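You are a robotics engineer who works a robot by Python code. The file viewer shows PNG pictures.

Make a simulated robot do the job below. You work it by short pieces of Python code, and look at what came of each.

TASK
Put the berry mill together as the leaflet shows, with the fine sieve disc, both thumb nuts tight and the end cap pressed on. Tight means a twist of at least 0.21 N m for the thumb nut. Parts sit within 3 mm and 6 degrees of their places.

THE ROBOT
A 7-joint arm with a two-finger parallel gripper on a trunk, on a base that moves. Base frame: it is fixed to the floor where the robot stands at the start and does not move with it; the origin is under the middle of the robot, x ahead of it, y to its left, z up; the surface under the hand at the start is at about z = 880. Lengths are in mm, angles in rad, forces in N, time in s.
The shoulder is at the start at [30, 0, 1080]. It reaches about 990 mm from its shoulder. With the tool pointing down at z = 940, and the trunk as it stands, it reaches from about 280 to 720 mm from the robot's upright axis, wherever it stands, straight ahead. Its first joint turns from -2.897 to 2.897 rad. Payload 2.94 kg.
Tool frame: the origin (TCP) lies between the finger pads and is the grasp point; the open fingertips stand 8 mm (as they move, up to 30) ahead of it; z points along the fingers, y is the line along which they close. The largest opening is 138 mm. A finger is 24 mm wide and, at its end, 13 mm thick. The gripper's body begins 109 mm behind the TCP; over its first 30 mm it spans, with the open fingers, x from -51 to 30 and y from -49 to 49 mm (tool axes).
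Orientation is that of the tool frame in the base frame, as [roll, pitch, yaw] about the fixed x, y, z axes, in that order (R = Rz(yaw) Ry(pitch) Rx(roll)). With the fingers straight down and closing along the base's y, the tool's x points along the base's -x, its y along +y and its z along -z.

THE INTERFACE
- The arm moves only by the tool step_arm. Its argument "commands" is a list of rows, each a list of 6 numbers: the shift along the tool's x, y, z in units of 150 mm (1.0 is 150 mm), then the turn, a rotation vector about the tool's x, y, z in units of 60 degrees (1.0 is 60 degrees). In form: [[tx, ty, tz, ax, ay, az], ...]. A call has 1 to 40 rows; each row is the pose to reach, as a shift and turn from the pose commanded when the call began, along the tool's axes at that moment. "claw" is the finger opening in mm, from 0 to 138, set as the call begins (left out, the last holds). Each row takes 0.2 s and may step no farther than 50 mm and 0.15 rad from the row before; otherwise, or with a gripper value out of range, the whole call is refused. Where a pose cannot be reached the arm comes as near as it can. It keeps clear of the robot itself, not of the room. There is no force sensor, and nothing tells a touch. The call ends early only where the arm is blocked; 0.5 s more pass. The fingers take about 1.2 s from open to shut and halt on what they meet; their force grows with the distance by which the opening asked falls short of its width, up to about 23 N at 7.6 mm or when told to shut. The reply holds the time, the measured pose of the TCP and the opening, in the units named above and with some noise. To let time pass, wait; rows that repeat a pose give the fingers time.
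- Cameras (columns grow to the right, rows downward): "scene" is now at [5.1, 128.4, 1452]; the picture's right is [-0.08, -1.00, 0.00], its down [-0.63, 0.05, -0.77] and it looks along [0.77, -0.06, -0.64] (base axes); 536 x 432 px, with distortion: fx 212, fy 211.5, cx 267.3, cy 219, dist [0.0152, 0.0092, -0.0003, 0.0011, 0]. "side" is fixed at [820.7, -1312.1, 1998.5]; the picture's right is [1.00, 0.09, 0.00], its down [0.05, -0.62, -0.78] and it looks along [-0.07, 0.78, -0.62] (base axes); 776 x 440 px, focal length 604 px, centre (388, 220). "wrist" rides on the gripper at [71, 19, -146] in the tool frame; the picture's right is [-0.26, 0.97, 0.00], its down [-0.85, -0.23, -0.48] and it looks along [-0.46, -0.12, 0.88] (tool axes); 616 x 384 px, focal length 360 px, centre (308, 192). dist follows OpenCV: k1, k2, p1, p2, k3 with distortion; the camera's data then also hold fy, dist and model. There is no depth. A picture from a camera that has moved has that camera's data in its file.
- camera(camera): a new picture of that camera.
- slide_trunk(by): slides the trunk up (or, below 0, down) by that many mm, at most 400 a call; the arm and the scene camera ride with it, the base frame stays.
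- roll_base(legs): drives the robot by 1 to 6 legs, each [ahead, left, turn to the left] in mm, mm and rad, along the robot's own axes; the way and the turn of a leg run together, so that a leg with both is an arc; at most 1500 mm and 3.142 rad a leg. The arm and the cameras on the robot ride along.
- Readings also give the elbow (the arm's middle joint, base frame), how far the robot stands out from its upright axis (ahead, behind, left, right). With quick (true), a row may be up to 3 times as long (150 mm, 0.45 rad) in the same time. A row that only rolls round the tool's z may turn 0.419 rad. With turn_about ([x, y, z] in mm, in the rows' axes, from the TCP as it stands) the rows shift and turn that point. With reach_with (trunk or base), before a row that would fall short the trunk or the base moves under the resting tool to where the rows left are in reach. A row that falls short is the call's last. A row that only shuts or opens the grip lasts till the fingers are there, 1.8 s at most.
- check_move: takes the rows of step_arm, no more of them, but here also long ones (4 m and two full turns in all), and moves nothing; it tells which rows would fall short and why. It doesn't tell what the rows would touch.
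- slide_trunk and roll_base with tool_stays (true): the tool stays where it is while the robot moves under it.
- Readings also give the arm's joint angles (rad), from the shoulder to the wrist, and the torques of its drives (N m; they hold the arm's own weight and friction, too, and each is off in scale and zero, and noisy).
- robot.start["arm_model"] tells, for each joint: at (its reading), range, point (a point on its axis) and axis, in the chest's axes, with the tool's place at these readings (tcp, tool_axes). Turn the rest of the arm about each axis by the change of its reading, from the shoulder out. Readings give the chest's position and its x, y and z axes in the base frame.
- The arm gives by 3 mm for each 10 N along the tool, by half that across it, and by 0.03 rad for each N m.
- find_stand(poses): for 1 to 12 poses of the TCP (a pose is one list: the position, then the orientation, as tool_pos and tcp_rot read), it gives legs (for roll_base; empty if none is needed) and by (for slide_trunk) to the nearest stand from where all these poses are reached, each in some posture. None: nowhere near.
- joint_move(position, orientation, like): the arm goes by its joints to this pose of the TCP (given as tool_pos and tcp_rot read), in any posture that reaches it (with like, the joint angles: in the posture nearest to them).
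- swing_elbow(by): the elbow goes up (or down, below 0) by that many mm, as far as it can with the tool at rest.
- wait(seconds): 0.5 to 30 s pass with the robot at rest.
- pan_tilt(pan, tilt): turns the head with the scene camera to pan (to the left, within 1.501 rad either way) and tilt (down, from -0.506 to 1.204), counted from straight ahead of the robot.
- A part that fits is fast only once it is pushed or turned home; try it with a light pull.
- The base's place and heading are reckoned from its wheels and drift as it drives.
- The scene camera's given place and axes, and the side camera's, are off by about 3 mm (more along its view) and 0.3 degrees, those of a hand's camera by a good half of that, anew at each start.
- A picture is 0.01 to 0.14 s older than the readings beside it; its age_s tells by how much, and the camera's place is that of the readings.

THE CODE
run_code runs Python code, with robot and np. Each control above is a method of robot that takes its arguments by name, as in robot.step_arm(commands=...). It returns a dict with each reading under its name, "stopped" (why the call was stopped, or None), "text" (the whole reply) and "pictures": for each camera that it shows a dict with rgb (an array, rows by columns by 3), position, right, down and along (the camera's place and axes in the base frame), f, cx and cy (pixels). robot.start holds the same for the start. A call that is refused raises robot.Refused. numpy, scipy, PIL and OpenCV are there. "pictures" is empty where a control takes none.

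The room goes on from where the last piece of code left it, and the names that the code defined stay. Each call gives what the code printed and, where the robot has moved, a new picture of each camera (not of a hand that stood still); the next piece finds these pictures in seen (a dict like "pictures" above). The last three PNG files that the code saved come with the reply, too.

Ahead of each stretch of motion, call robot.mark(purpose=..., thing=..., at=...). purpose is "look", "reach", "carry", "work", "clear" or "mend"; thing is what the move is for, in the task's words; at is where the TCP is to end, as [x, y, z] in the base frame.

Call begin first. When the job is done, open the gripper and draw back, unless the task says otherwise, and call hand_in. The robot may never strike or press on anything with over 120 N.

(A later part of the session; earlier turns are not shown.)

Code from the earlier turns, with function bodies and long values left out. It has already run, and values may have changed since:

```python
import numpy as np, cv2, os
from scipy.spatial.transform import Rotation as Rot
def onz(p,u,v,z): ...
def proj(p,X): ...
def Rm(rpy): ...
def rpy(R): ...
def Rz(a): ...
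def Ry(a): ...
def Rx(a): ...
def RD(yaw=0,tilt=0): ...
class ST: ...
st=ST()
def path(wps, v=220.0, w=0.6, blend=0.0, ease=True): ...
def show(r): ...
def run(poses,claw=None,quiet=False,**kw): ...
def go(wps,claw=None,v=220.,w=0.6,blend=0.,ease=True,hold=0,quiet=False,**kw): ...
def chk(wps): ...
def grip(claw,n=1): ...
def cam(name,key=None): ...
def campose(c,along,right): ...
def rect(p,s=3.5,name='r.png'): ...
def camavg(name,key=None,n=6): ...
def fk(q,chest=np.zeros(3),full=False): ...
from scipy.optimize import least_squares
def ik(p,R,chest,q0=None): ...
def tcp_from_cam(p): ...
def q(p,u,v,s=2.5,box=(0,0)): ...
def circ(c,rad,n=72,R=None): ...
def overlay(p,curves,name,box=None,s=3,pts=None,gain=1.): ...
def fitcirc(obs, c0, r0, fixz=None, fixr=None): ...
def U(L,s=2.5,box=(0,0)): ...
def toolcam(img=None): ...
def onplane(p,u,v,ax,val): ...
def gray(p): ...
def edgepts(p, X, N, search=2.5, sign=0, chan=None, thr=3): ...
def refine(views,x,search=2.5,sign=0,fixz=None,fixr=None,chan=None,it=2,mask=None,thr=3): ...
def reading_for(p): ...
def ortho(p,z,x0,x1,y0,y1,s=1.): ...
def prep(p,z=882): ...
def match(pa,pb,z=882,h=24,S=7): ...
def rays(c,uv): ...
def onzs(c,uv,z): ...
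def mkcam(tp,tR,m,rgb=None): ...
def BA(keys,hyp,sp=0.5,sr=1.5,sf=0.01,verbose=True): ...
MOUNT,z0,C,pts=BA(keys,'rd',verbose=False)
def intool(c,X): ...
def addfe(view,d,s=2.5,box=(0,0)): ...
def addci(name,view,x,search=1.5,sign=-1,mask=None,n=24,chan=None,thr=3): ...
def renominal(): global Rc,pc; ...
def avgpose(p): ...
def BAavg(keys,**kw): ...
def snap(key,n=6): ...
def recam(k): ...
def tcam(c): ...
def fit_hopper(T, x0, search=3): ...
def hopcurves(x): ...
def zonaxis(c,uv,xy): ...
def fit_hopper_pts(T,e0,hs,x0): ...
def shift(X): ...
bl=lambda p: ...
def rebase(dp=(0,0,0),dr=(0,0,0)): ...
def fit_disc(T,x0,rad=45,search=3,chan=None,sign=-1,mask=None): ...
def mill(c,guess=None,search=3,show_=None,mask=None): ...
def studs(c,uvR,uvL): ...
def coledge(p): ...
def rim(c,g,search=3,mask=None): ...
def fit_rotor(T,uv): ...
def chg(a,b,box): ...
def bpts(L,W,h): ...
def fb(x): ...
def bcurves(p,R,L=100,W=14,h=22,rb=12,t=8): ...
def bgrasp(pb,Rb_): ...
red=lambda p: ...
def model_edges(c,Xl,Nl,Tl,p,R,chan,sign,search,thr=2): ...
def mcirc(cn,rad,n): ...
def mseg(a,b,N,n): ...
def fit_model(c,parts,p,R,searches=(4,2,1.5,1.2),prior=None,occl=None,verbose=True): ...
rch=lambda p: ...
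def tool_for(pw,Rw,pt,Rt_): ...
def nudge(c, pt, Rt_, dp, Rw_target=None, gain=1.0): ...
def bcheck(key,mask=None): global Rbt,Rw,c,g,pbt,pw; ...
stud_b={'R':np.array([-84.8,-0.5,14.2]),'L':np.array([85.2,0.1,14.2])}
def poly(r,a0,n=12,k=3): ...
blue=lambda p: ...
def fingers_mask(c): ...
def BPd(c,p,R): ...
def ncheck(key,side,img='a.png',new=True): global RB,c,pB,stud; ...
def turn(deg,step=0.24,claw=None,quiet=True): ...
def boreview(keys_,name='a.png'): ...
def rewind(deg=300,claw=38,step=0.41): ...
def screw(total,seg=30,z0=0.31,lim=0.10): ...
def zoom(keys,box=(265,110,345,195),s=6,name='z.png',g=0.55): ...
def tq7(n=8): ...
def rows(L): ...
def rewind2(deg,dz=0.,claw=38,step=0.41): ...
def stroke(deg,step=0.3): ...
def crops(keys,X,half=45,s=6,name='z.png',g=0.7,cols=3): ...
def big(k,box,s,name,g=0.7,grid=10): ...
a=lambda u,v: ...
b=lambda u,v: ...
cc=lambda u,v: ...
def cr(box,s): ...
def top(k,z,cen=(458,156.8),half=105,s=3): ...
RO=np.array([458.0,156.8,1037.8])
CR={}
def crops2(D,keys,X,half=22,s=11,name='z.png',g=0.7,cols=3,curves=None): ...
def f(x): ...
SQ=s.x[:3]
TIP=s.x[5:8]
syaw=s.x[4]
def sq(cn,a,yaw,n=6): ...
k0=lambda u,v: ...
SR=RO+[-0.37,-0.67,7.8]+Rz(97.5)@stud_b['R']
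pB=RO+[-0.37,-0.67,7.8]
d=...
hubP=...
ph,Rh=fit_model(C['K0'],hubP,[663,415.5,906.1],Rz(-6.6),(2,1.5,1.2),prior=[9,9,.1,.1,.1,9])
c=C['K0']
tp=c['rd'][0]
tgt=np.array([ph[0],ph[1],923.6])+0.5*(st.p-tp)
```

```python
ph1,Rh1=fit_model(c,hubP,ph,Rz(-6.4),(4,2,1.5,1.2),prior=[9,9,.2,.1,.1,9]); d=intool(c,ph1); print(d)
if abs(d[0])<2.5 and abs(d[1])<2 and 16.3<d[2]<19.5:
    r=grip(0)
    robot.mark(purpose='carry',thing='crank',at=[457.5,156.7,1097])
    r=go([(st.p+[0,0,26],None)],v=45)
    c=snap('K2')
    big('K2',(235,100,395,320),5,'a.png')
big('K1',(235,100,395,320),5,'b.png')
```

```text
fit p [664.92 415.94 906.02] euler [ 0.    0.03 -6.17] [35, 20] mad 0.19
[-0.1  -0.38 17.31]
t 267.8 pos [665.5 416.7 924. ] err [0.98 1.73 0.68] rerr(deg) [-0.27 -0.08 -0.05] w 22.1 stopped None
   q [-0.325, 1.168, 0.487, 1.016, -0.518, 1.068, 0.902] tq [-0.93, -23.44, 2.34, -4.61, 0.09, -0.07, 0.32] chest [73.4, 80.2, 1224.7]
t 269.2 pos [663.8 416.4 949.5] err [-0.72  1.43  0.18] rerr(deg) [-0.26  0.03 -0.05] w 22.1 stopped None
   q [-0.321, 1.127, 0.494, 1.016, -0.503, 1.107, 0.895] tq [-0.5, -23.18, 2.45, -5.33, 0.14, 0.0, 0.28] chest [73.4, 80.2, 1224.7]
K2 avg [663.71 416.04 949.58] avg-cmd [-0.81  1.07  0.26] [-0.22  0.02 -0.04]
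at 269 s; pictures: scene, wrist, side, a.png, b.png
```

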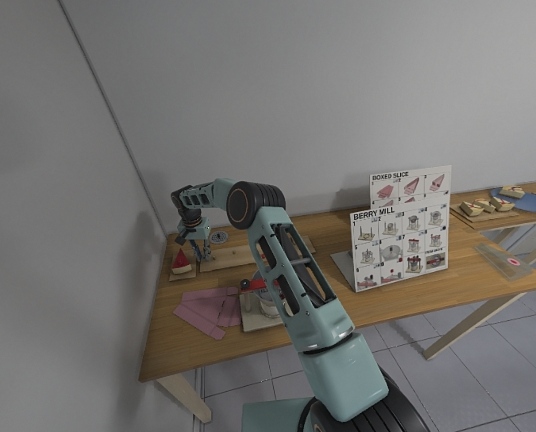

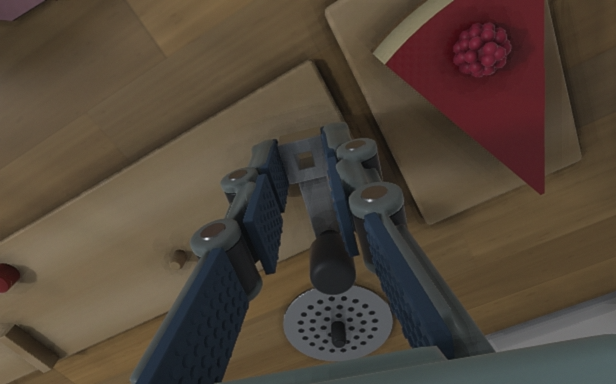

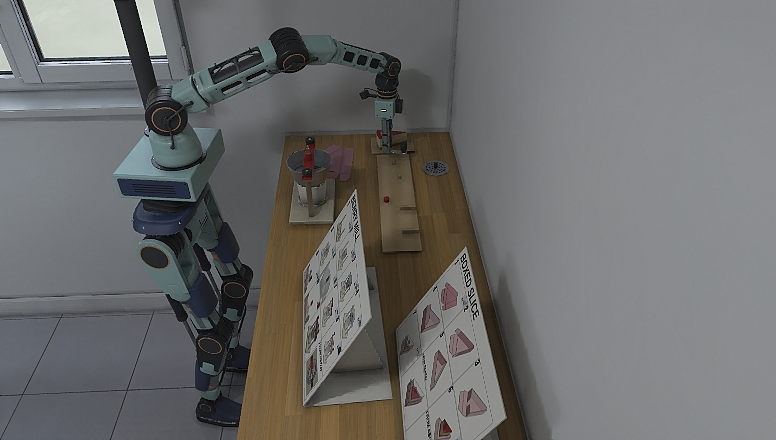

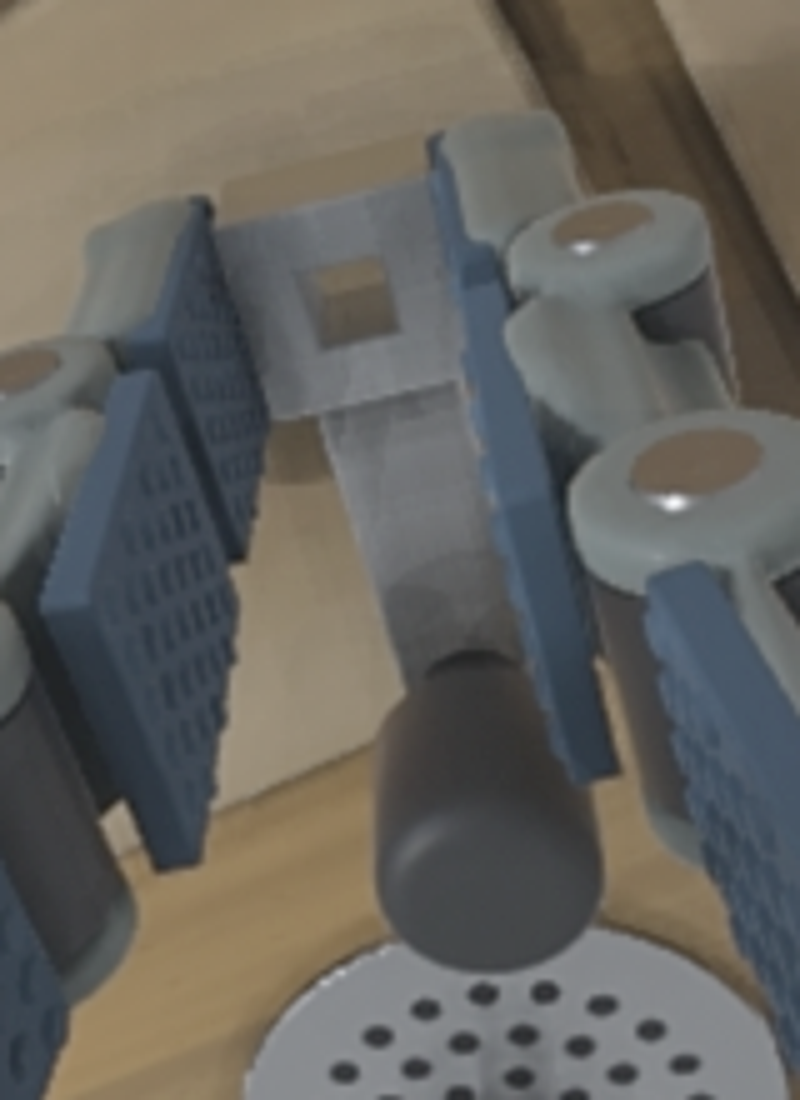

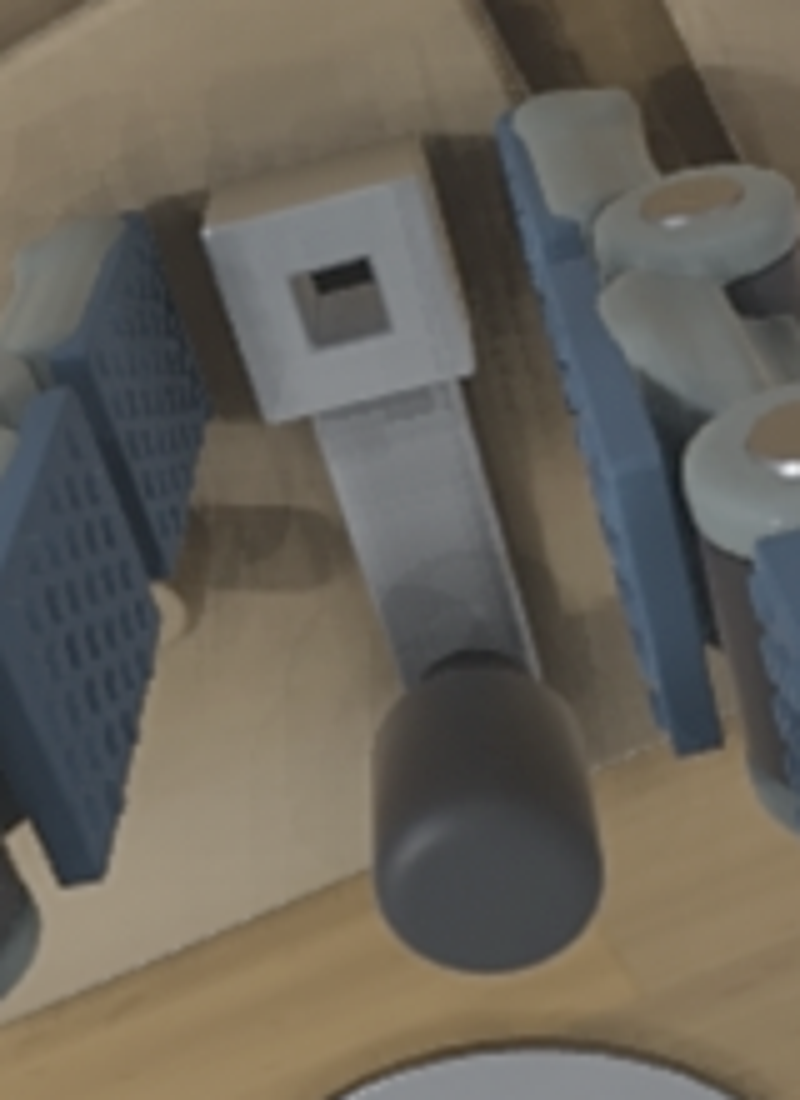

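```python
bmr=lambda c:(c['rgb'][...,2].astype(float)-c['rgb'][...,0].astype(float))*3
hubT=[(tuple(np.vstack(x) for x in zip(*[mseg([sx*11,-8,0],[sx*11,8,0],[sx,0,0],9) for sx in (-1,)])),lambda c:c['rgb'][...,2].astype(float),-1),hubP[1]]
Rt0=np.diag([-1.,1,-1])   # crank axes in the tool frame: arm along tool -x
for k in ['K1','K2']:
    t=tcam(C[k]); pt,Rt=fit_model(t,hubT,[-0.1,0,17.3],Rt0,(3,2,1.5,1.2),prior=[9,9,.2,.1,.1,3]); print(np.degrees(Rot.from_matrix(Rt0.T@Rt).as_rotvec()))
wp=[([640,395,1030],RD(-20)),([545,270,1140],RD(-60)),([470,175,1140],RD(-80)),([457.5,156.7,1127],RD(-82.25))]
ps=path(wp,[170,200,180,70],0.55,0.3)
t_=robot.check_move(commands=rows(ps))['text']; print(len(ps),t_)
if 'short' not in t_:
    robot.mark(purpose='carry',thing='crank',at=[457.5,156.7,1097])
    r=run(ps); st.yaw=-82.25
    c=snap('K3'); ro=rim(c,RO,5)
    t=tcam(c); pt,Rt=fit_model(t,hubT,pt,Rt,(3,2,1.5,1.2),prior=[9,9,.2,.1,.1,3])
    big('K3',(235,70,395,320),4,'a.png')
```

```text
fit p [-0.14 -0.51 17.27] euler [180.    0.  179.6] [9, 20] mad 0.1
[-0.  -0.   0.4]
fit p [-0.15  0.49 17.24] euler [ 180.      0.01 -178.2 ] [9, 20] mad 0.28
[-0.   -0.01 -1.8 ]
16 every row is in reach
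t 272.9 pos [ 456.2  157.1 1124.8] err [-1.3  0.4 -2.2] rerr(deg) [-0.09 -0.16  0.17] w 22.1 stopped None
   q [0.07, 0.079, 0.307, 2.147, -0.033, 0.92, 1.682] tq [-1.23, -9.34, -1.02, -5.65, -0.05, 0.02, 0.33] chest [73.5, 80.1, 1224.7]
K3 avg [ 456.5   157.56 1125.24] avg-cmd [-1.    0.86 -1.76] [-0.12 -0.09  0.14]
rim [ 457.85  157.31 1037.89] 0.15 [51]
fit p [-0.17  0.21 17.23] euler [ 180.      0.   -178.99] [7, 20] mad 0.09
at 273 s; pictures: scene, wrist, side, a.png
```

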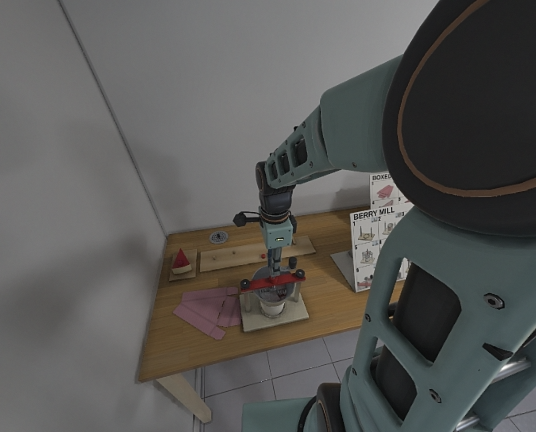

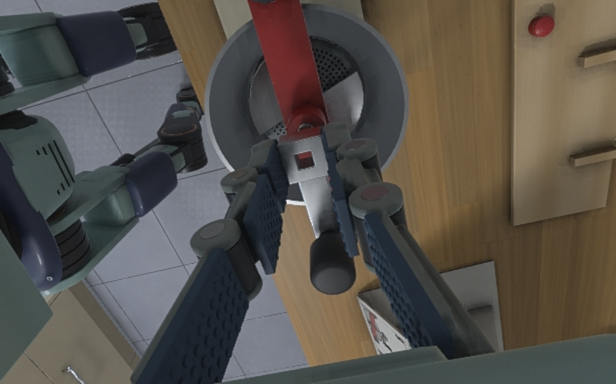

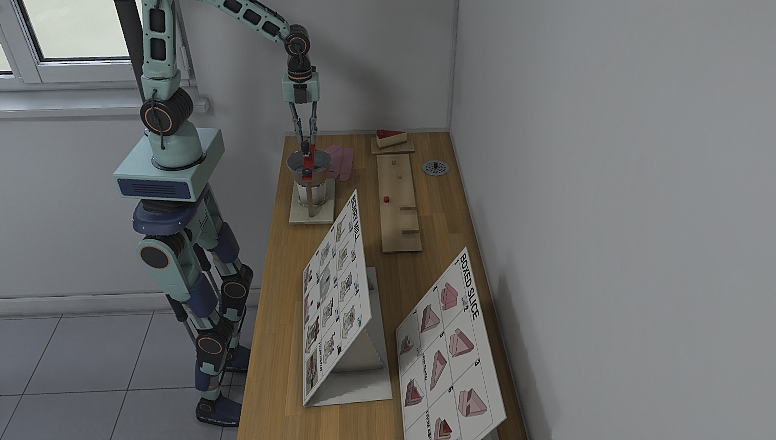

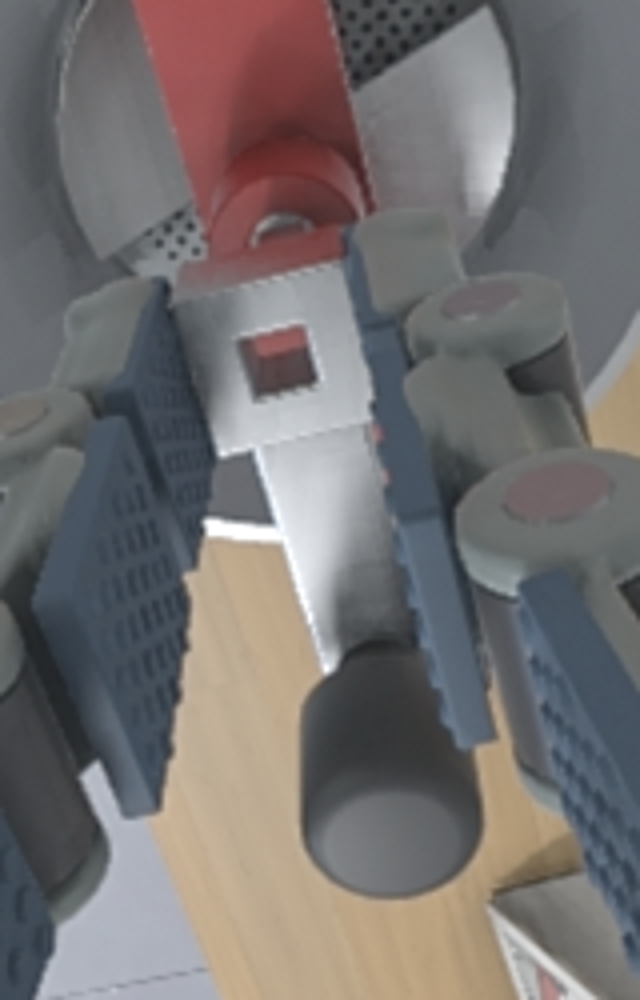

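```python
Rt=Rt0.copy(); pt=np.array([-0.16,0.2,17.25])
def kcheck(key,new=True,img='a.png'):
    global c,ro
    c=snap(key) if new else C[key]
    ro=rim(c,RO,4); tp,tR=c['rd']; off=ro-RO
    p_,R_=fit_model(tcam(c),hubT,pt,Rt0,(3,2,1.5,1.2),prior=[9,9,.3,.1,.1,1])
    hb=tp+tR@(p_+[0,0,14]); d=hb-(SQ+off); print('hub bottom rel square top',d,' rel tip',hb-(TIP+off),'arm dir',np.degrees(np.arctan2(*(tR@Rt0[:,0])[1::-1])))
    B=np.array([457.55,156.5,1065.6])+off
    overlay(c,[circ(B,12,40),circ(B,5.9,24),sq(SQ+off,3.5,syaw),circ(TIP+off,2.2,10),sq(tp+tR@p_,4.15,7.75),sq(hb,4.15,7.75)],img,(265,95,350,195),10,gain=1.3)
    return d
d=kcheck('K3',False)
```

```text
rim [ 457.85  157.31 1037.89] 0.15 [51]
fit p [-0.16  0.21 17.23] euler [ 180.     -0.01 -179.28] [7, 20] mad 0.1
hub bottom rel square top [-0.55  0.22 14.59]  rel tip [-0.72  0.06  5.1 ] arm dir -82.10551796555421
at 273 s; pictures: a.png
```

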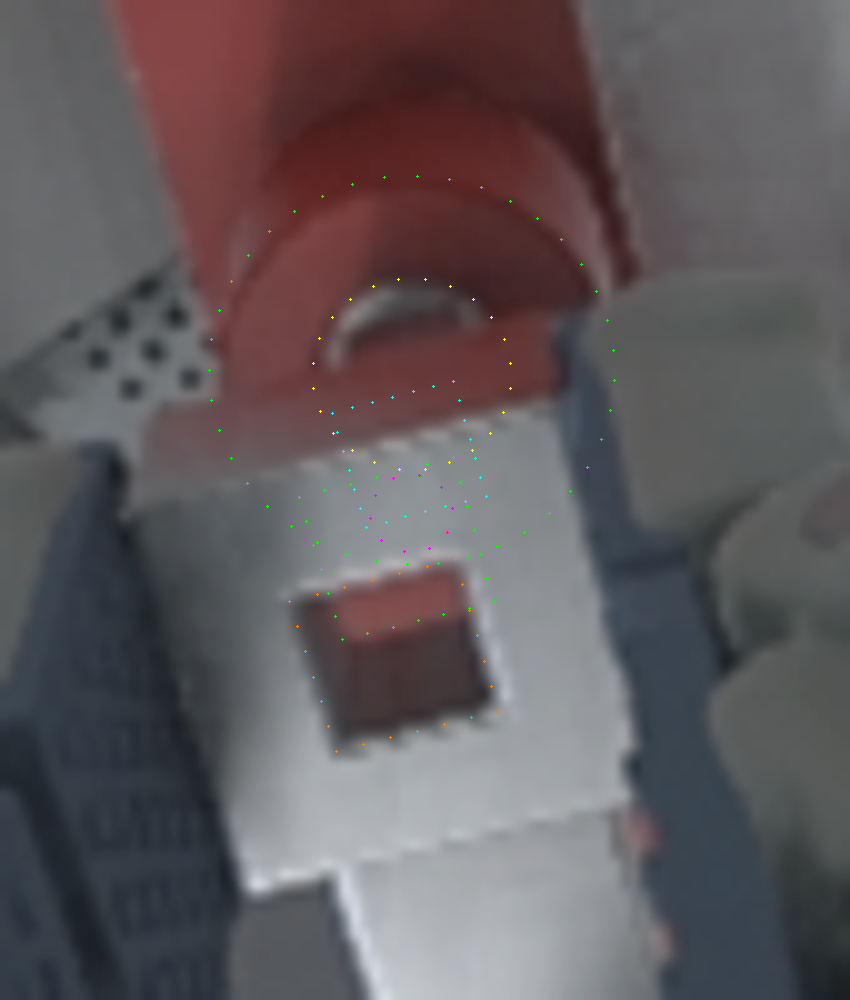

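```python
robot.mark(purpose='carry',thing='crank',at=[457.5,156.7,1097])
r=go([(st.p+[0.4,-0.2,-13.0],None)],v=16)
d=kcheck('K4')
```

```text
t 274.2 pos [ 457.2  156.3 1112.8] err [-0.7 -0.2 -1.2] rerr(deg) [-0.11 -0.05  0.17] w 22.1 stopped None
   q [0.066, 0.099, 0.305, 2.161, -0.042, 0.885, 1.691] tq [-0.94, -10.17, -1.01, -5.12, 0.02, -0.1, 0.31] chest [73.4, 80.2, 1224.7]
K4 avg [ 457.25  157.05 1113.14] avg-cmd [-0.65  0.55 -0.86] [-0.17 -0.05  0.19]
rim [ 458.22  156.32 1037.66] 0.19 [52]
fit p [-0.17  0.2  17.21] euler [ 180.     -0.   -179.57] [7, 20] mad 0.1
hub bottom rel square top [-0.19  0.67  2.73]  rel tip [-0.36  0.51 -6.75] arm dir -82.05776541492772
at 274 s; pictures: scene, wrist, side, a.png
```

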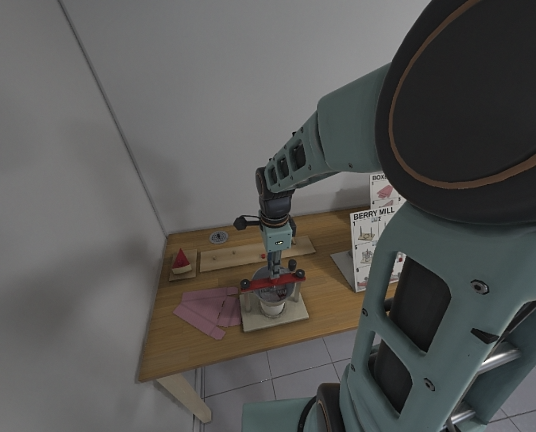

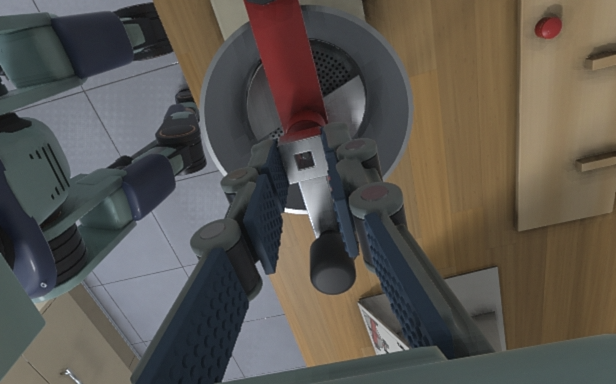

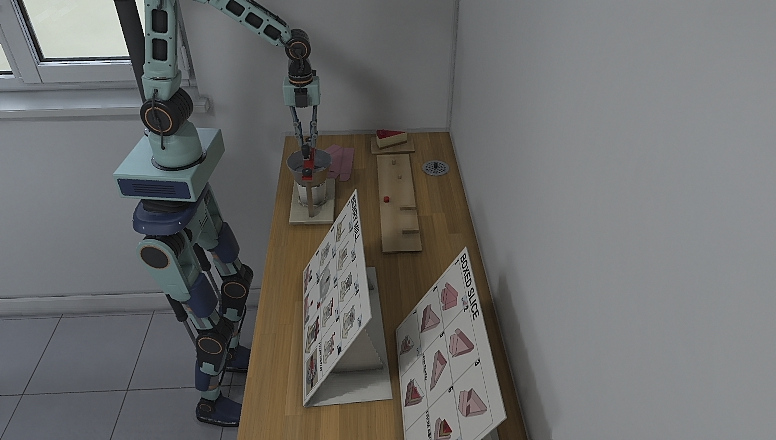

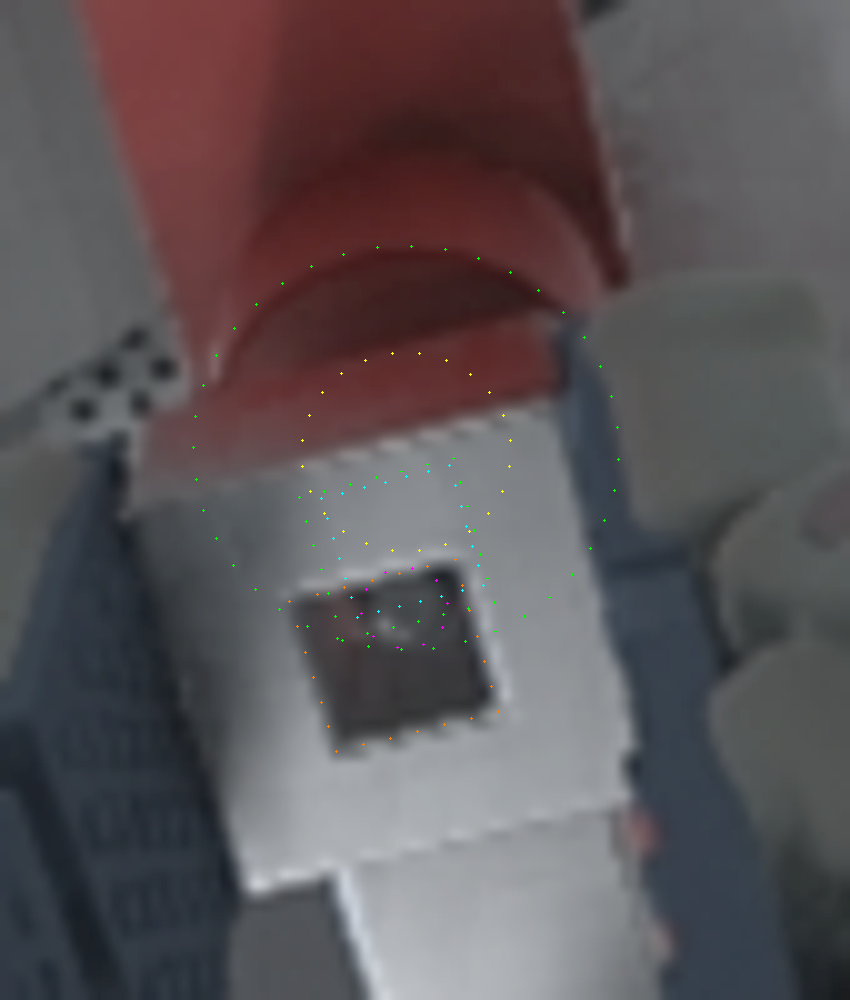

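```python
p0=st.p.copy()
r=go([(p0+[0.4,-0.6,-1.0],None),(p0+[0.4,-0.6,-6.5],None)],v=[5,10])
d=kcheck('K5')
```

```text
t 275.5 pos [ 456.7  156.5 1107.7] err [-1.6  0.6  0.2] rerr(deg) [-0.09 -0.16  0.17] w 22.1 stopped None
   q [0.065, 0.11, 0.304, 2.169, -0.045, 0.867, 1.693] tq [-0.04, -10.47, -1.13, -5.11, 0.12, -0.09, 0.27] chest [73.4, 80.2, 1224.7]
K5 avg [ 457.07  157.12 1107.88] avg-cmd [-1.23  1.22  0.38] [-0.16 -0.14  0.15]
rim [ 457.97  157.15 1038.25] 0.11 [49]
fit p [-0.17  0.2  17.19] euler [ 180.     -0.   -179.52] [8, 20] mad 0.09
hub bottom rel square top [-0.07 -0.08 -3.09]  rel tip [ -0.24  -0.24 -12.58] arm dir -82.09891410402707
at 276 s; pictures: scene, wrist, side, a.png
```

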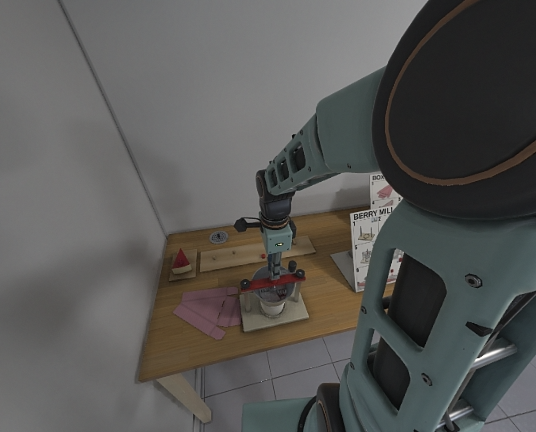

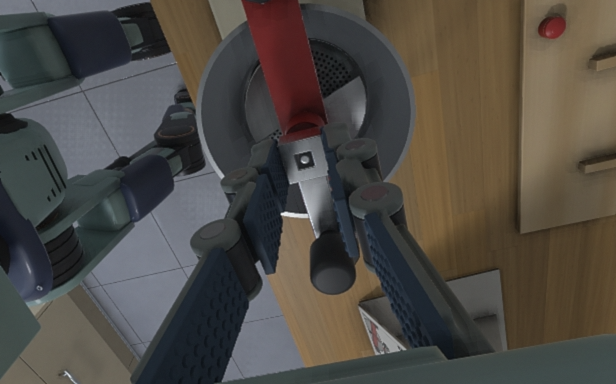

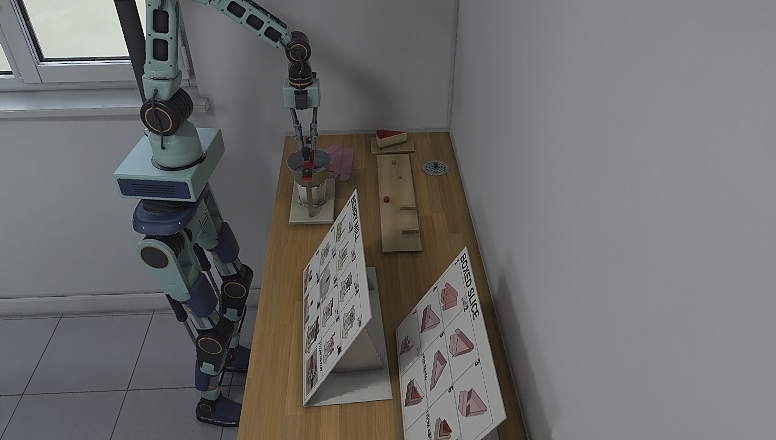

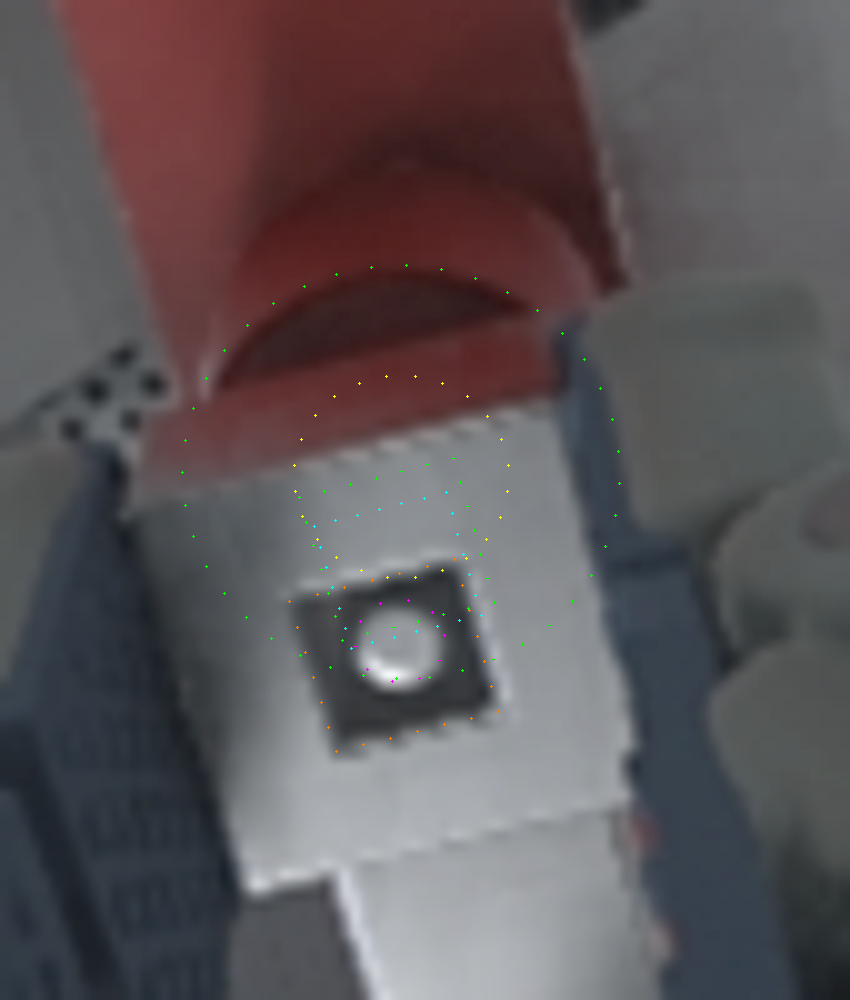

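```python
r=go([(st.p+[0,0,-11.6],None)],v=14)
d=kcheck('K6')
```

```text
t 276.8 pos [ 458.8  157.3 1097.1] err [0.5 1.4 1.2] rerr(deg) [-0.09 -0.16  0.17] w 22.1 stopped None
   q [0.061, 0.129, 0.304, 2.178, -0.056, 0.84, 1.703] tq [-1.3, -7.64, -0.95, -4.05, -0.04, -0.13, 0.33] chest [72.9, 80.1, 1224.9]
K6 avg [ 458.67  157.85 1097.75] avg-cmd [0.37 1.95 1.85] [-0.1  -0.18  0.19]
rim [ 458.77  157.   1037.46] 0.1 [48]
fit p [-0.1   0.26 17.14] euler [ 180.      0.   -179.29] [9, 17] mad 0.14
hub bottom rel square top [  0.79   0.91 -12.37]  rel tip [  0.62   0.75 -21.86] arm dir -82.06006895126835
at 277 s; pictures: scene, wrist, side, a.png
```

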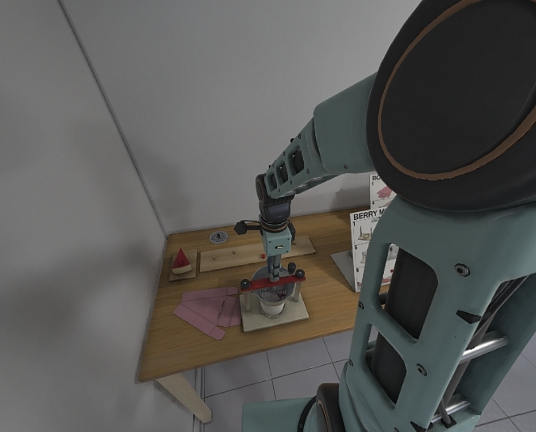

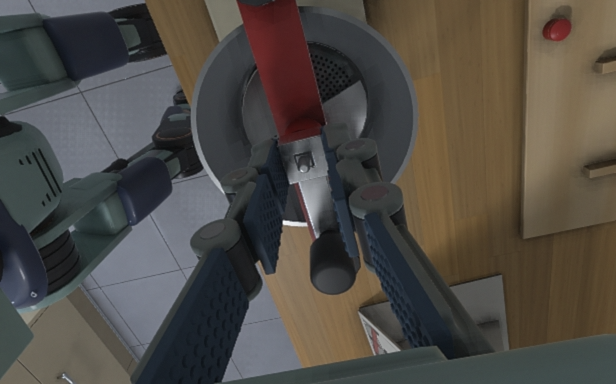

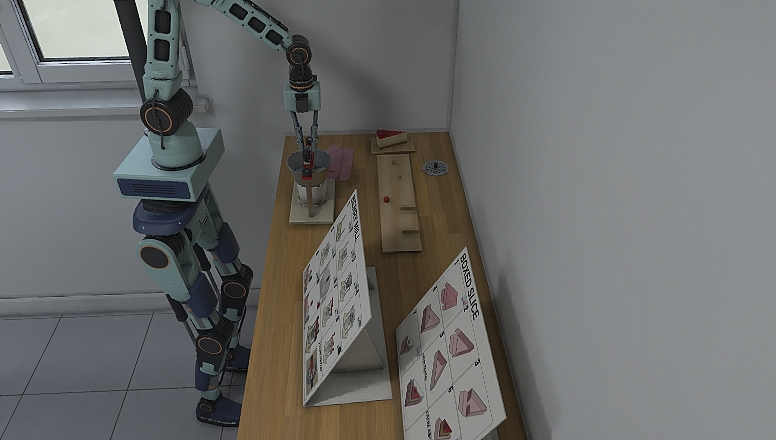

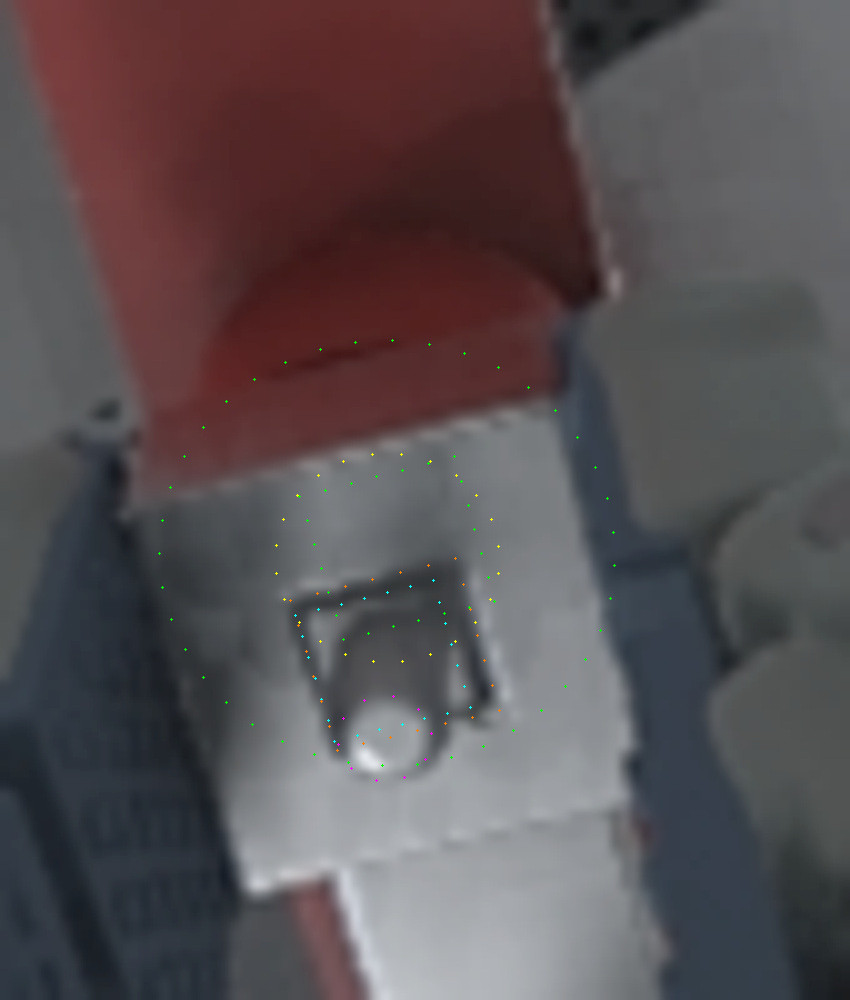

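```python
X=np.array([680,171,900.])
L=[]
for k,c_ in C.items():
    uv=proj(c_,X)[0]; d=(X-c_['position'])
    if d@c_['along']>0 and 15<uv[0]<600 and 15<uv[1]<370: L.append((np.linalg.norm(d).round(0),k,uv.round(0),c_['position'].round(0)))
for l in sorted(L,key=lambda a:a[0])[:22]: print(l)
capk=['H0','H1','F2','M1','M2','K6']
org=crops2(C,capk,X,half=26,s=9)
```

```text
(np.float64(202.0), 'H1', array([120., 133.]), array([ 581.,  263., 1051.]))
(np.float64(228.0), 'H2', array([144., 116.]), array([ 571.,  261., 1079.]))
(np.float64(231.0), 'H0', array([151., 130.]), array([ 563.,  260., 1077.]))
(np.float64(240.0), 'F1', array([470., 140.]), array([ 672.,   47., 1106.]))
(np.float64(241.0), 'F2', array([470., 139.]), array([ 673.,   47., 1107.]))
(np.float64(270.0), 'F3', array([450., 124.]), array([ 672.,   47., 1139.]))
(np.float64(293.0), 'M1', array([546., 319.]), array([ 749.,  -60., 1067.]))
(np.float64(298.0), 'F0', array([435., 116.]), array([ 672.,   45., 1170.]))
(np.float64(308.0), 'M0', array([530., 283.]), array([ 744.,  -60., 1094.]))
(np.float64(310.0), 'M2', array([520., 289.]), array([ 749.,  -60., 1095.]))
(np.float64(340.0), 'B7', array([547., 293.]), array([ 413.,  217., 1105.]))
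(np.float64(349.0), 'B6', array([537., 276.]), array([ 413.,  213., 1122.]))
(np.float64(365.0), 'A1', array([414.,  55.]), array([ 622.,   79., 1249.]))
(np.float64(382.0), 'G5', array([557., 143.]), array([ 441.,  224., 1193.]))
(np.float64(386.0), 'C7', array([467., 271.]), array([ 405.,  204., 1169.]))
(np.float64(387.0), 'C8', array([466., 272.]), array([ 404.,  206., 1169.]))
(np.float64(394.0), 'E10', array([348., 318.]), array([ 388.,  167., 1165.]))
(np.float64(395.0), 'E8', array([346., 316.]), array([ 389.,  168., 1167.]))
(np.float64(395.0), 'E9', array([346., 316.]), array([ 389.,  168., 1167.]))
(np.float64(396.0), 'N13', array([581.,  43.]), array([ 452.,  140., 1222.]))
(np.float64(401.0), 'C6', array([461., 257.]), array([ 404.,  205., 1189.]))
(np.float64(402.0), 'E7', array([347., 310.]), array([ 388.,  167., 1176.]))
at 277 s; pictures: z.png
```

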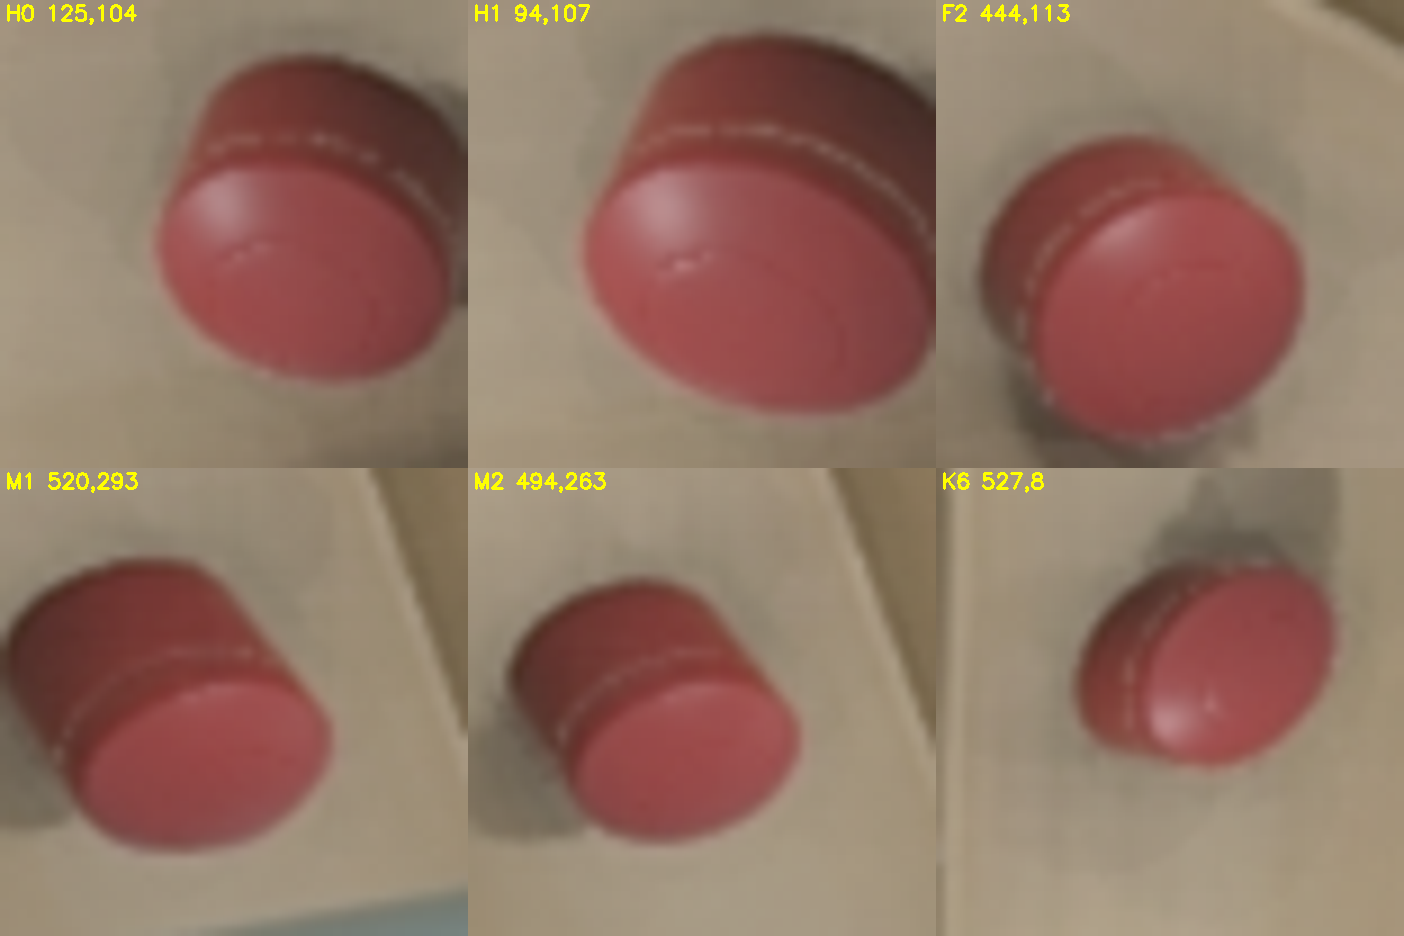

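```python
from scipy.spatial import ConvexHull
from scipy.ndimage import gaussian_filter, map_coordinates
def redch(c): 
    a=c['rgb'].astype(float); return (a[...,0]-a[...,1])/(a.sum(-1)+10)*300
def outline(c,X,rmax=32,n=48):
    g=gaussian_filter(redch(c),0.5); u0,v0=proj(c,X)[0]; pts=[]
    for t in np.linspace(0,2*np.pi,n,endpoint=False):
        s=np.arange(3,rmax,0.1); pr=map_coordinates(g,[v0+s*np.sin(t),u0+s*np.cos(t)],order=1)
        d=-(pr[10:]-pr[:-10]); j=d.argmax()+5
        if d.max()>10: pts.append([u0+s[j]*np.cos(t),v0+s[j]*np.sin(t)])
    return np.array(pts)
def sil(c,x):
    P=proj(c,np.vstack([circ(np.r_[x[:2],x[2]],x[4],60),circ(np.r_[x[:2],x[3]],x[4],60)])); return ConvexHull(P).equations
O={k:outline(C[k],np.array([681.5,171,899.])) for k in capk}
def f(x):
    res=[]
    for i,k in enumerate(capk):
        E=sil(C[k],np.r_[x[:2]+x[5+2*i:7+2*i],x[2:5]]); res+=list((O[k]@E[:,:2].T+E[:,2]).max(1)); res+=list(x[5+2*i:7+2*i]*0.7)
    return np.array(res)
s=least_squares(f,np.r_[681.5,171,892,905,9,np.zeros(12)],loss='soft_l1',f_scale=0.3); print(s.x[:5],s.x[5:].round(1),np.median(abs(s.fun)))
CAP=s.x[:5]
_=crops2(C,capk,np.r_[CAP[:2],899],half=26,s=9,curves=[circ(np.r_[CAP[:2],CAP[2]],CAP[4],36),circ(np.r_[CAP[:2],CAP[3]],CAP[4],36)])
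```

```text
[683.13 173.87 890.76 902.29   8.52] [-0.9  0.6 -1.1 -0.4  0.7 -0.5  0.4  0.1 -0.4  0.2  1.   0. ] 0.2052719158567644
at 277 s; pictures: z.png
```

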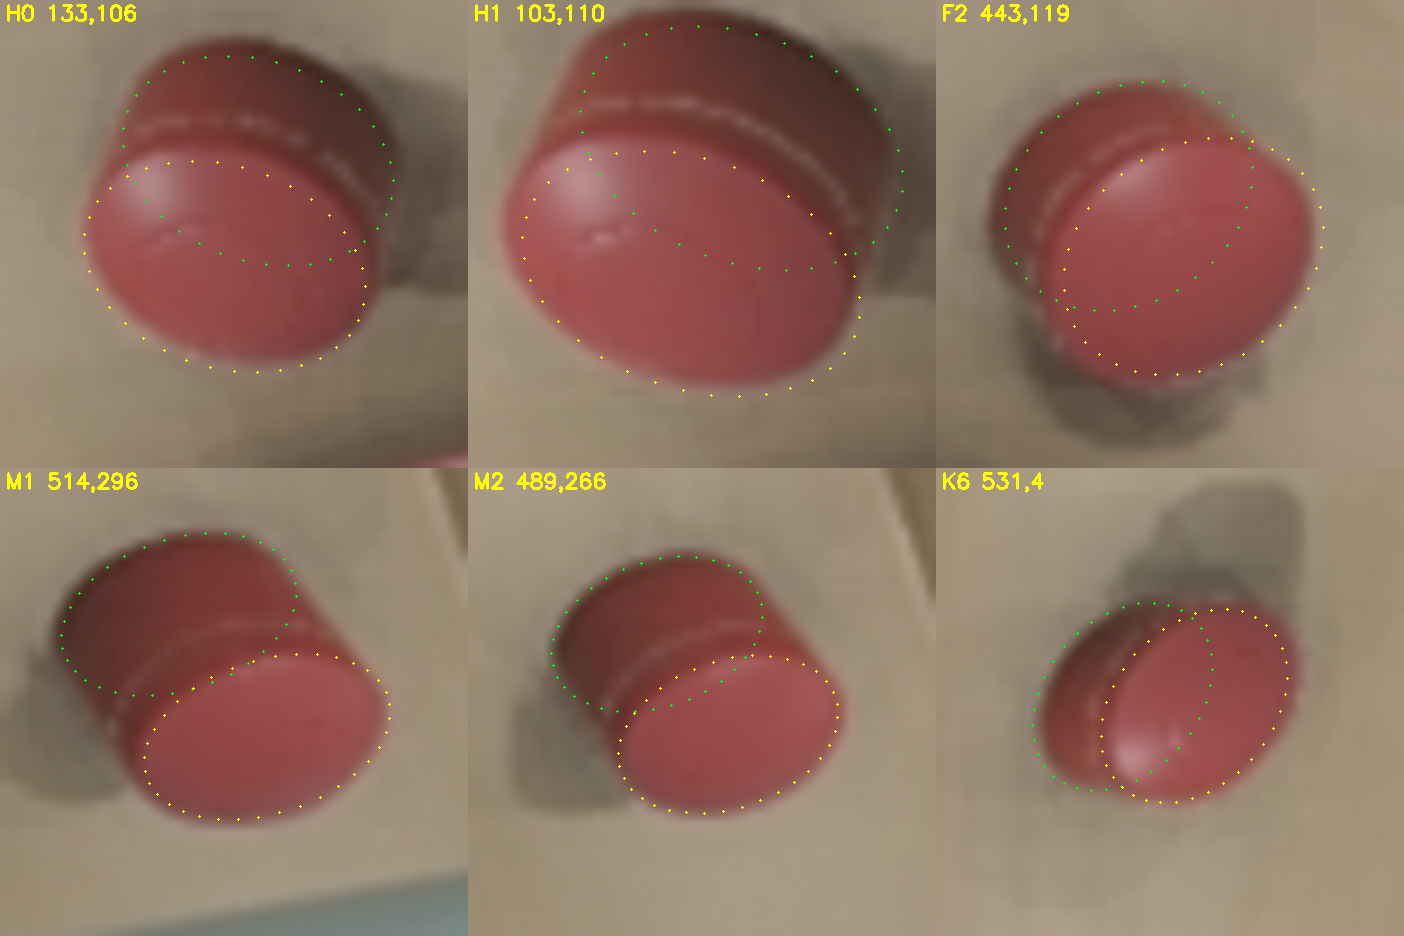

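```python
robot.mark(purpose='clear',thing='crank',at=[458,156.5,1130])
r=run([(st.p.copy(),st.R.copy())],33)
wp=[(st.p+[0,0,36],None),([545,163,1130],None),([668,173,1000],None),([683.5,173.9,948],None)]
ps=path(wp,[90,200,220,120],0.6,0.25)
robot.mark(purpose='reach',thing='end cap',at=[683,173.9,922.8])
r=run(ps)
c=snap('P0')
def capfit(c,x0,free=(0,1),mask=None):
    o=outline(c,np.r_[x0[:2],(x0[2]+x0[3])/2],rmax=30)
    if mask: o=np.array([p for p in o if mask(p)])
    def f(x):
        y=np.array(x0,float); y[:2]=x[:2]; E=sil(c,y); return (o@E[:,:2].T+E[:,2]).max(1)
    s=least_squares(f,x0[:2],loss='cauchy',f_scale=0.3); y=np.array(x0,float); y[:2]=s.x; print('cap',y,len(o),np.median(s.fun).round(2),np.median(abs(s.fun)).round(2)); return y
cp=capfit(c,CAP); print(intool(c,np.r_[cp[:2],cp[2]]))
overlay(c,[circ(np.r_[cp[:2],cp[2]],cp[4],36),circ(np.r_[cp[:2],cp[3]],cp[4],36)],'a.png',(265,100,350,185),10,gain=1.3)
```

```text
t 277.5 pos [ 457.7  157.7 1096.5] err [-0.6  1.8  0.6] rerr(deg) [-0.22 -0.06  0.17] w 32.7 stopped None
   q [0.059, 0.134, 0.304, 2.18, -0.058, 0.834, 1.705] tq [-0.9, -9.53, -0.87, -4.73, -0.03, -0.11, 0.33] chest [73.3, 80.2, 1224.7]
t 280.6 pos [683.1 174.4 948. ] err [-0.4  0.5  0. ] rerr(deg) [-0.22 -0.06  0.17] w 32.7 stopped None
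   q [-0.026, 0.901, 0.227, 1.407, -0.237, 0.862, 1.751] tq [-0.67, -21.11, 0.48, -4.7, 0.01, -0.12, 0.33] chest [73.3, 80.2, 1225.1]
P0 avg [683.02 174.76 948.21] avg-cmd [-0.48  0.86  0.21] [-0.2  -0.07  0.19]
cap [683.27 173.61 890.76 902.29   8.52] 48 -0.21 0.6
[-0.96  0.05 57.45]
at 281 s; pictures: scene, wrist, side, a.png
```

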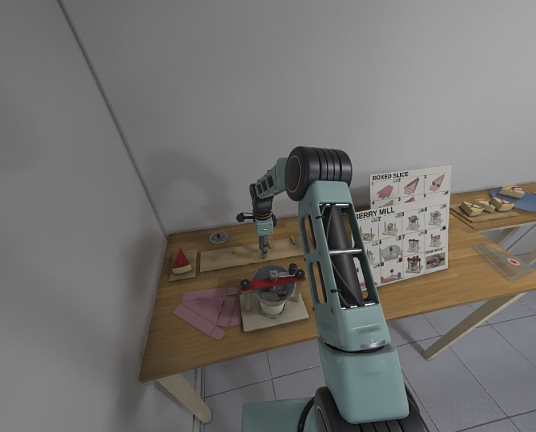

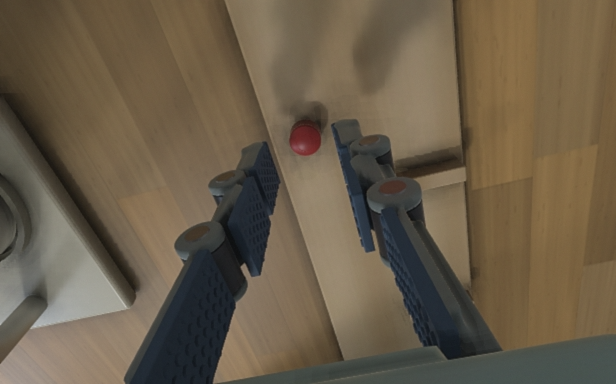

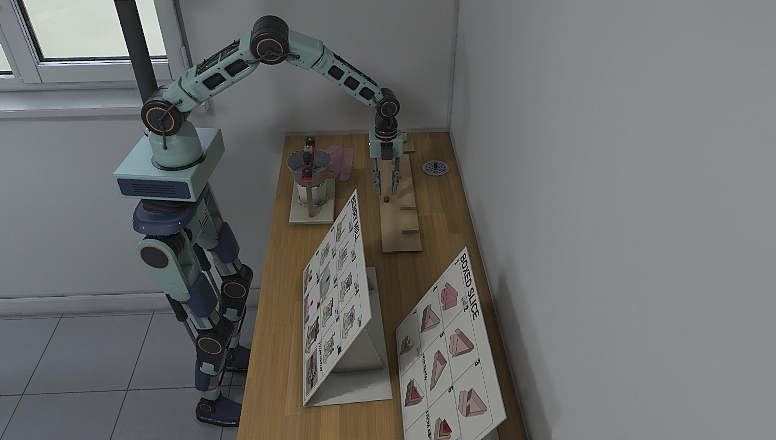

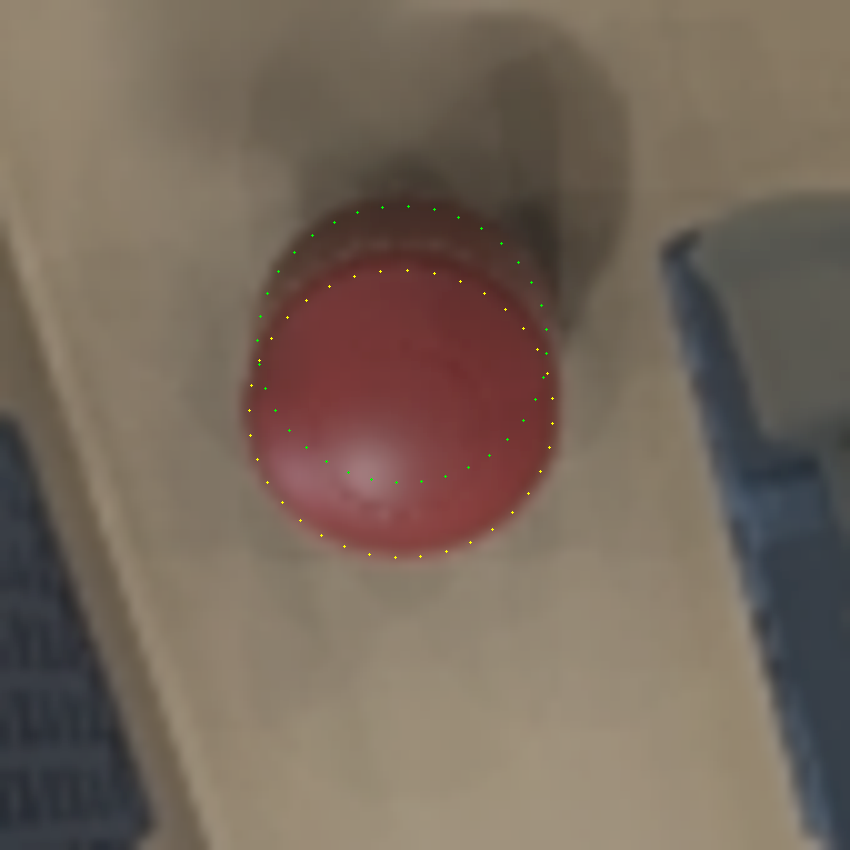

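```python
robot.mark(purpose='reach',thing='end cap',at=[683.2,173.6,922.8])
tp=c['rd'][0]; tgt=np.array([cp[0],cp[1],922.8])+0.7*(st.p-tp); print(tgt)
r=go([(tgt,None)],v=45)
c=snap('P1')
CAP[4]=8.85
cp1=capfit(c,np.r_[cp[:2],CAP[2:]]); d=intool(c,np.r_[cp1[:2],cp1[2]]); print(d)
overlay(c,[circ(np.r_[cp1[:2],cp1[2]],cp1[4],36),circ(np.r_[cp1[:2],cp1[3]],cp1[4],36)],'b.png',(265,115,350,195),10,gain=1.3)
if abs(d[0])<2.5 and abs(d[1])<2 and 30.8<d[2]<33.3:
    r=grip(0)
    robot.mark(purpose='carry',thing='end cap',at=[457.6,156.8,1112])
    r=go([(st.p+[0,0,26],None)],v=50)
    c=snap('P2')
    big('P2',(265,115,350,195),10,'a.png')
```

```text
[683.61 173.01 922.66]
t 281.8 pos [683.4 174.6 922.8] err [-0.21  1.59  0.14] rerr(deg) [-0.22 -0.06  0.17] w 32.7 stopped None
   q [-0.017, 0.949, 0.243, 1.396, -0.272, 0.827, 1.773] tq [-0.9, -20.99, 0.62, -4.77, 0.12, -0.02, 0.27] chest [73.4, 80.1, 1224.3]
P1 avg [683.64 175.64 922.69] avg-cmd [0.03 2.63 0.04] [-0.23 -0.05  0.2 ]
cap [682.65 174.39 890.76 902.29   8.85] 48 -0.31 0.46
[-0.97 -1.16 31.94]
t 282.6 pos [683.4 174.7 922.9] err [-0.21  1.69  0.24] rerr(deg) [-0.22 -0.06  0.17] w 18.0 stopped None
   q [-0.017, 0.949, 0.243, 1.396, -0.272, 0.829, 1.773] tq [-0.65, -20.97, 0.74, -4.64, 0.08, -0.07, 0.31] chest [73.3, 80.2, 1224.3]
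t 283.9 pos [682.9 173.  947.4] err [-0.71 -0.01 -1.26] rerr(deg) [-0.22 -0.06  0.17] w 18.0 stopped None
   q [-0.012, 0.904, 0.248, 1.403, -0.258, 0.867, 1.763] tq [-1.5, -21.33, 0.87, -5.16, 0.18, 0.0, 0.32] chest [73.4, 80.1, 1224.3]
P2 avg [683.66 173.57 947.98] avg-cmd [ 0.06  0.56 -0.68] [-0.22 -0.04  0.2 ]
at 284 s; pictures: scene, wrist, side, b.png, a.png
```

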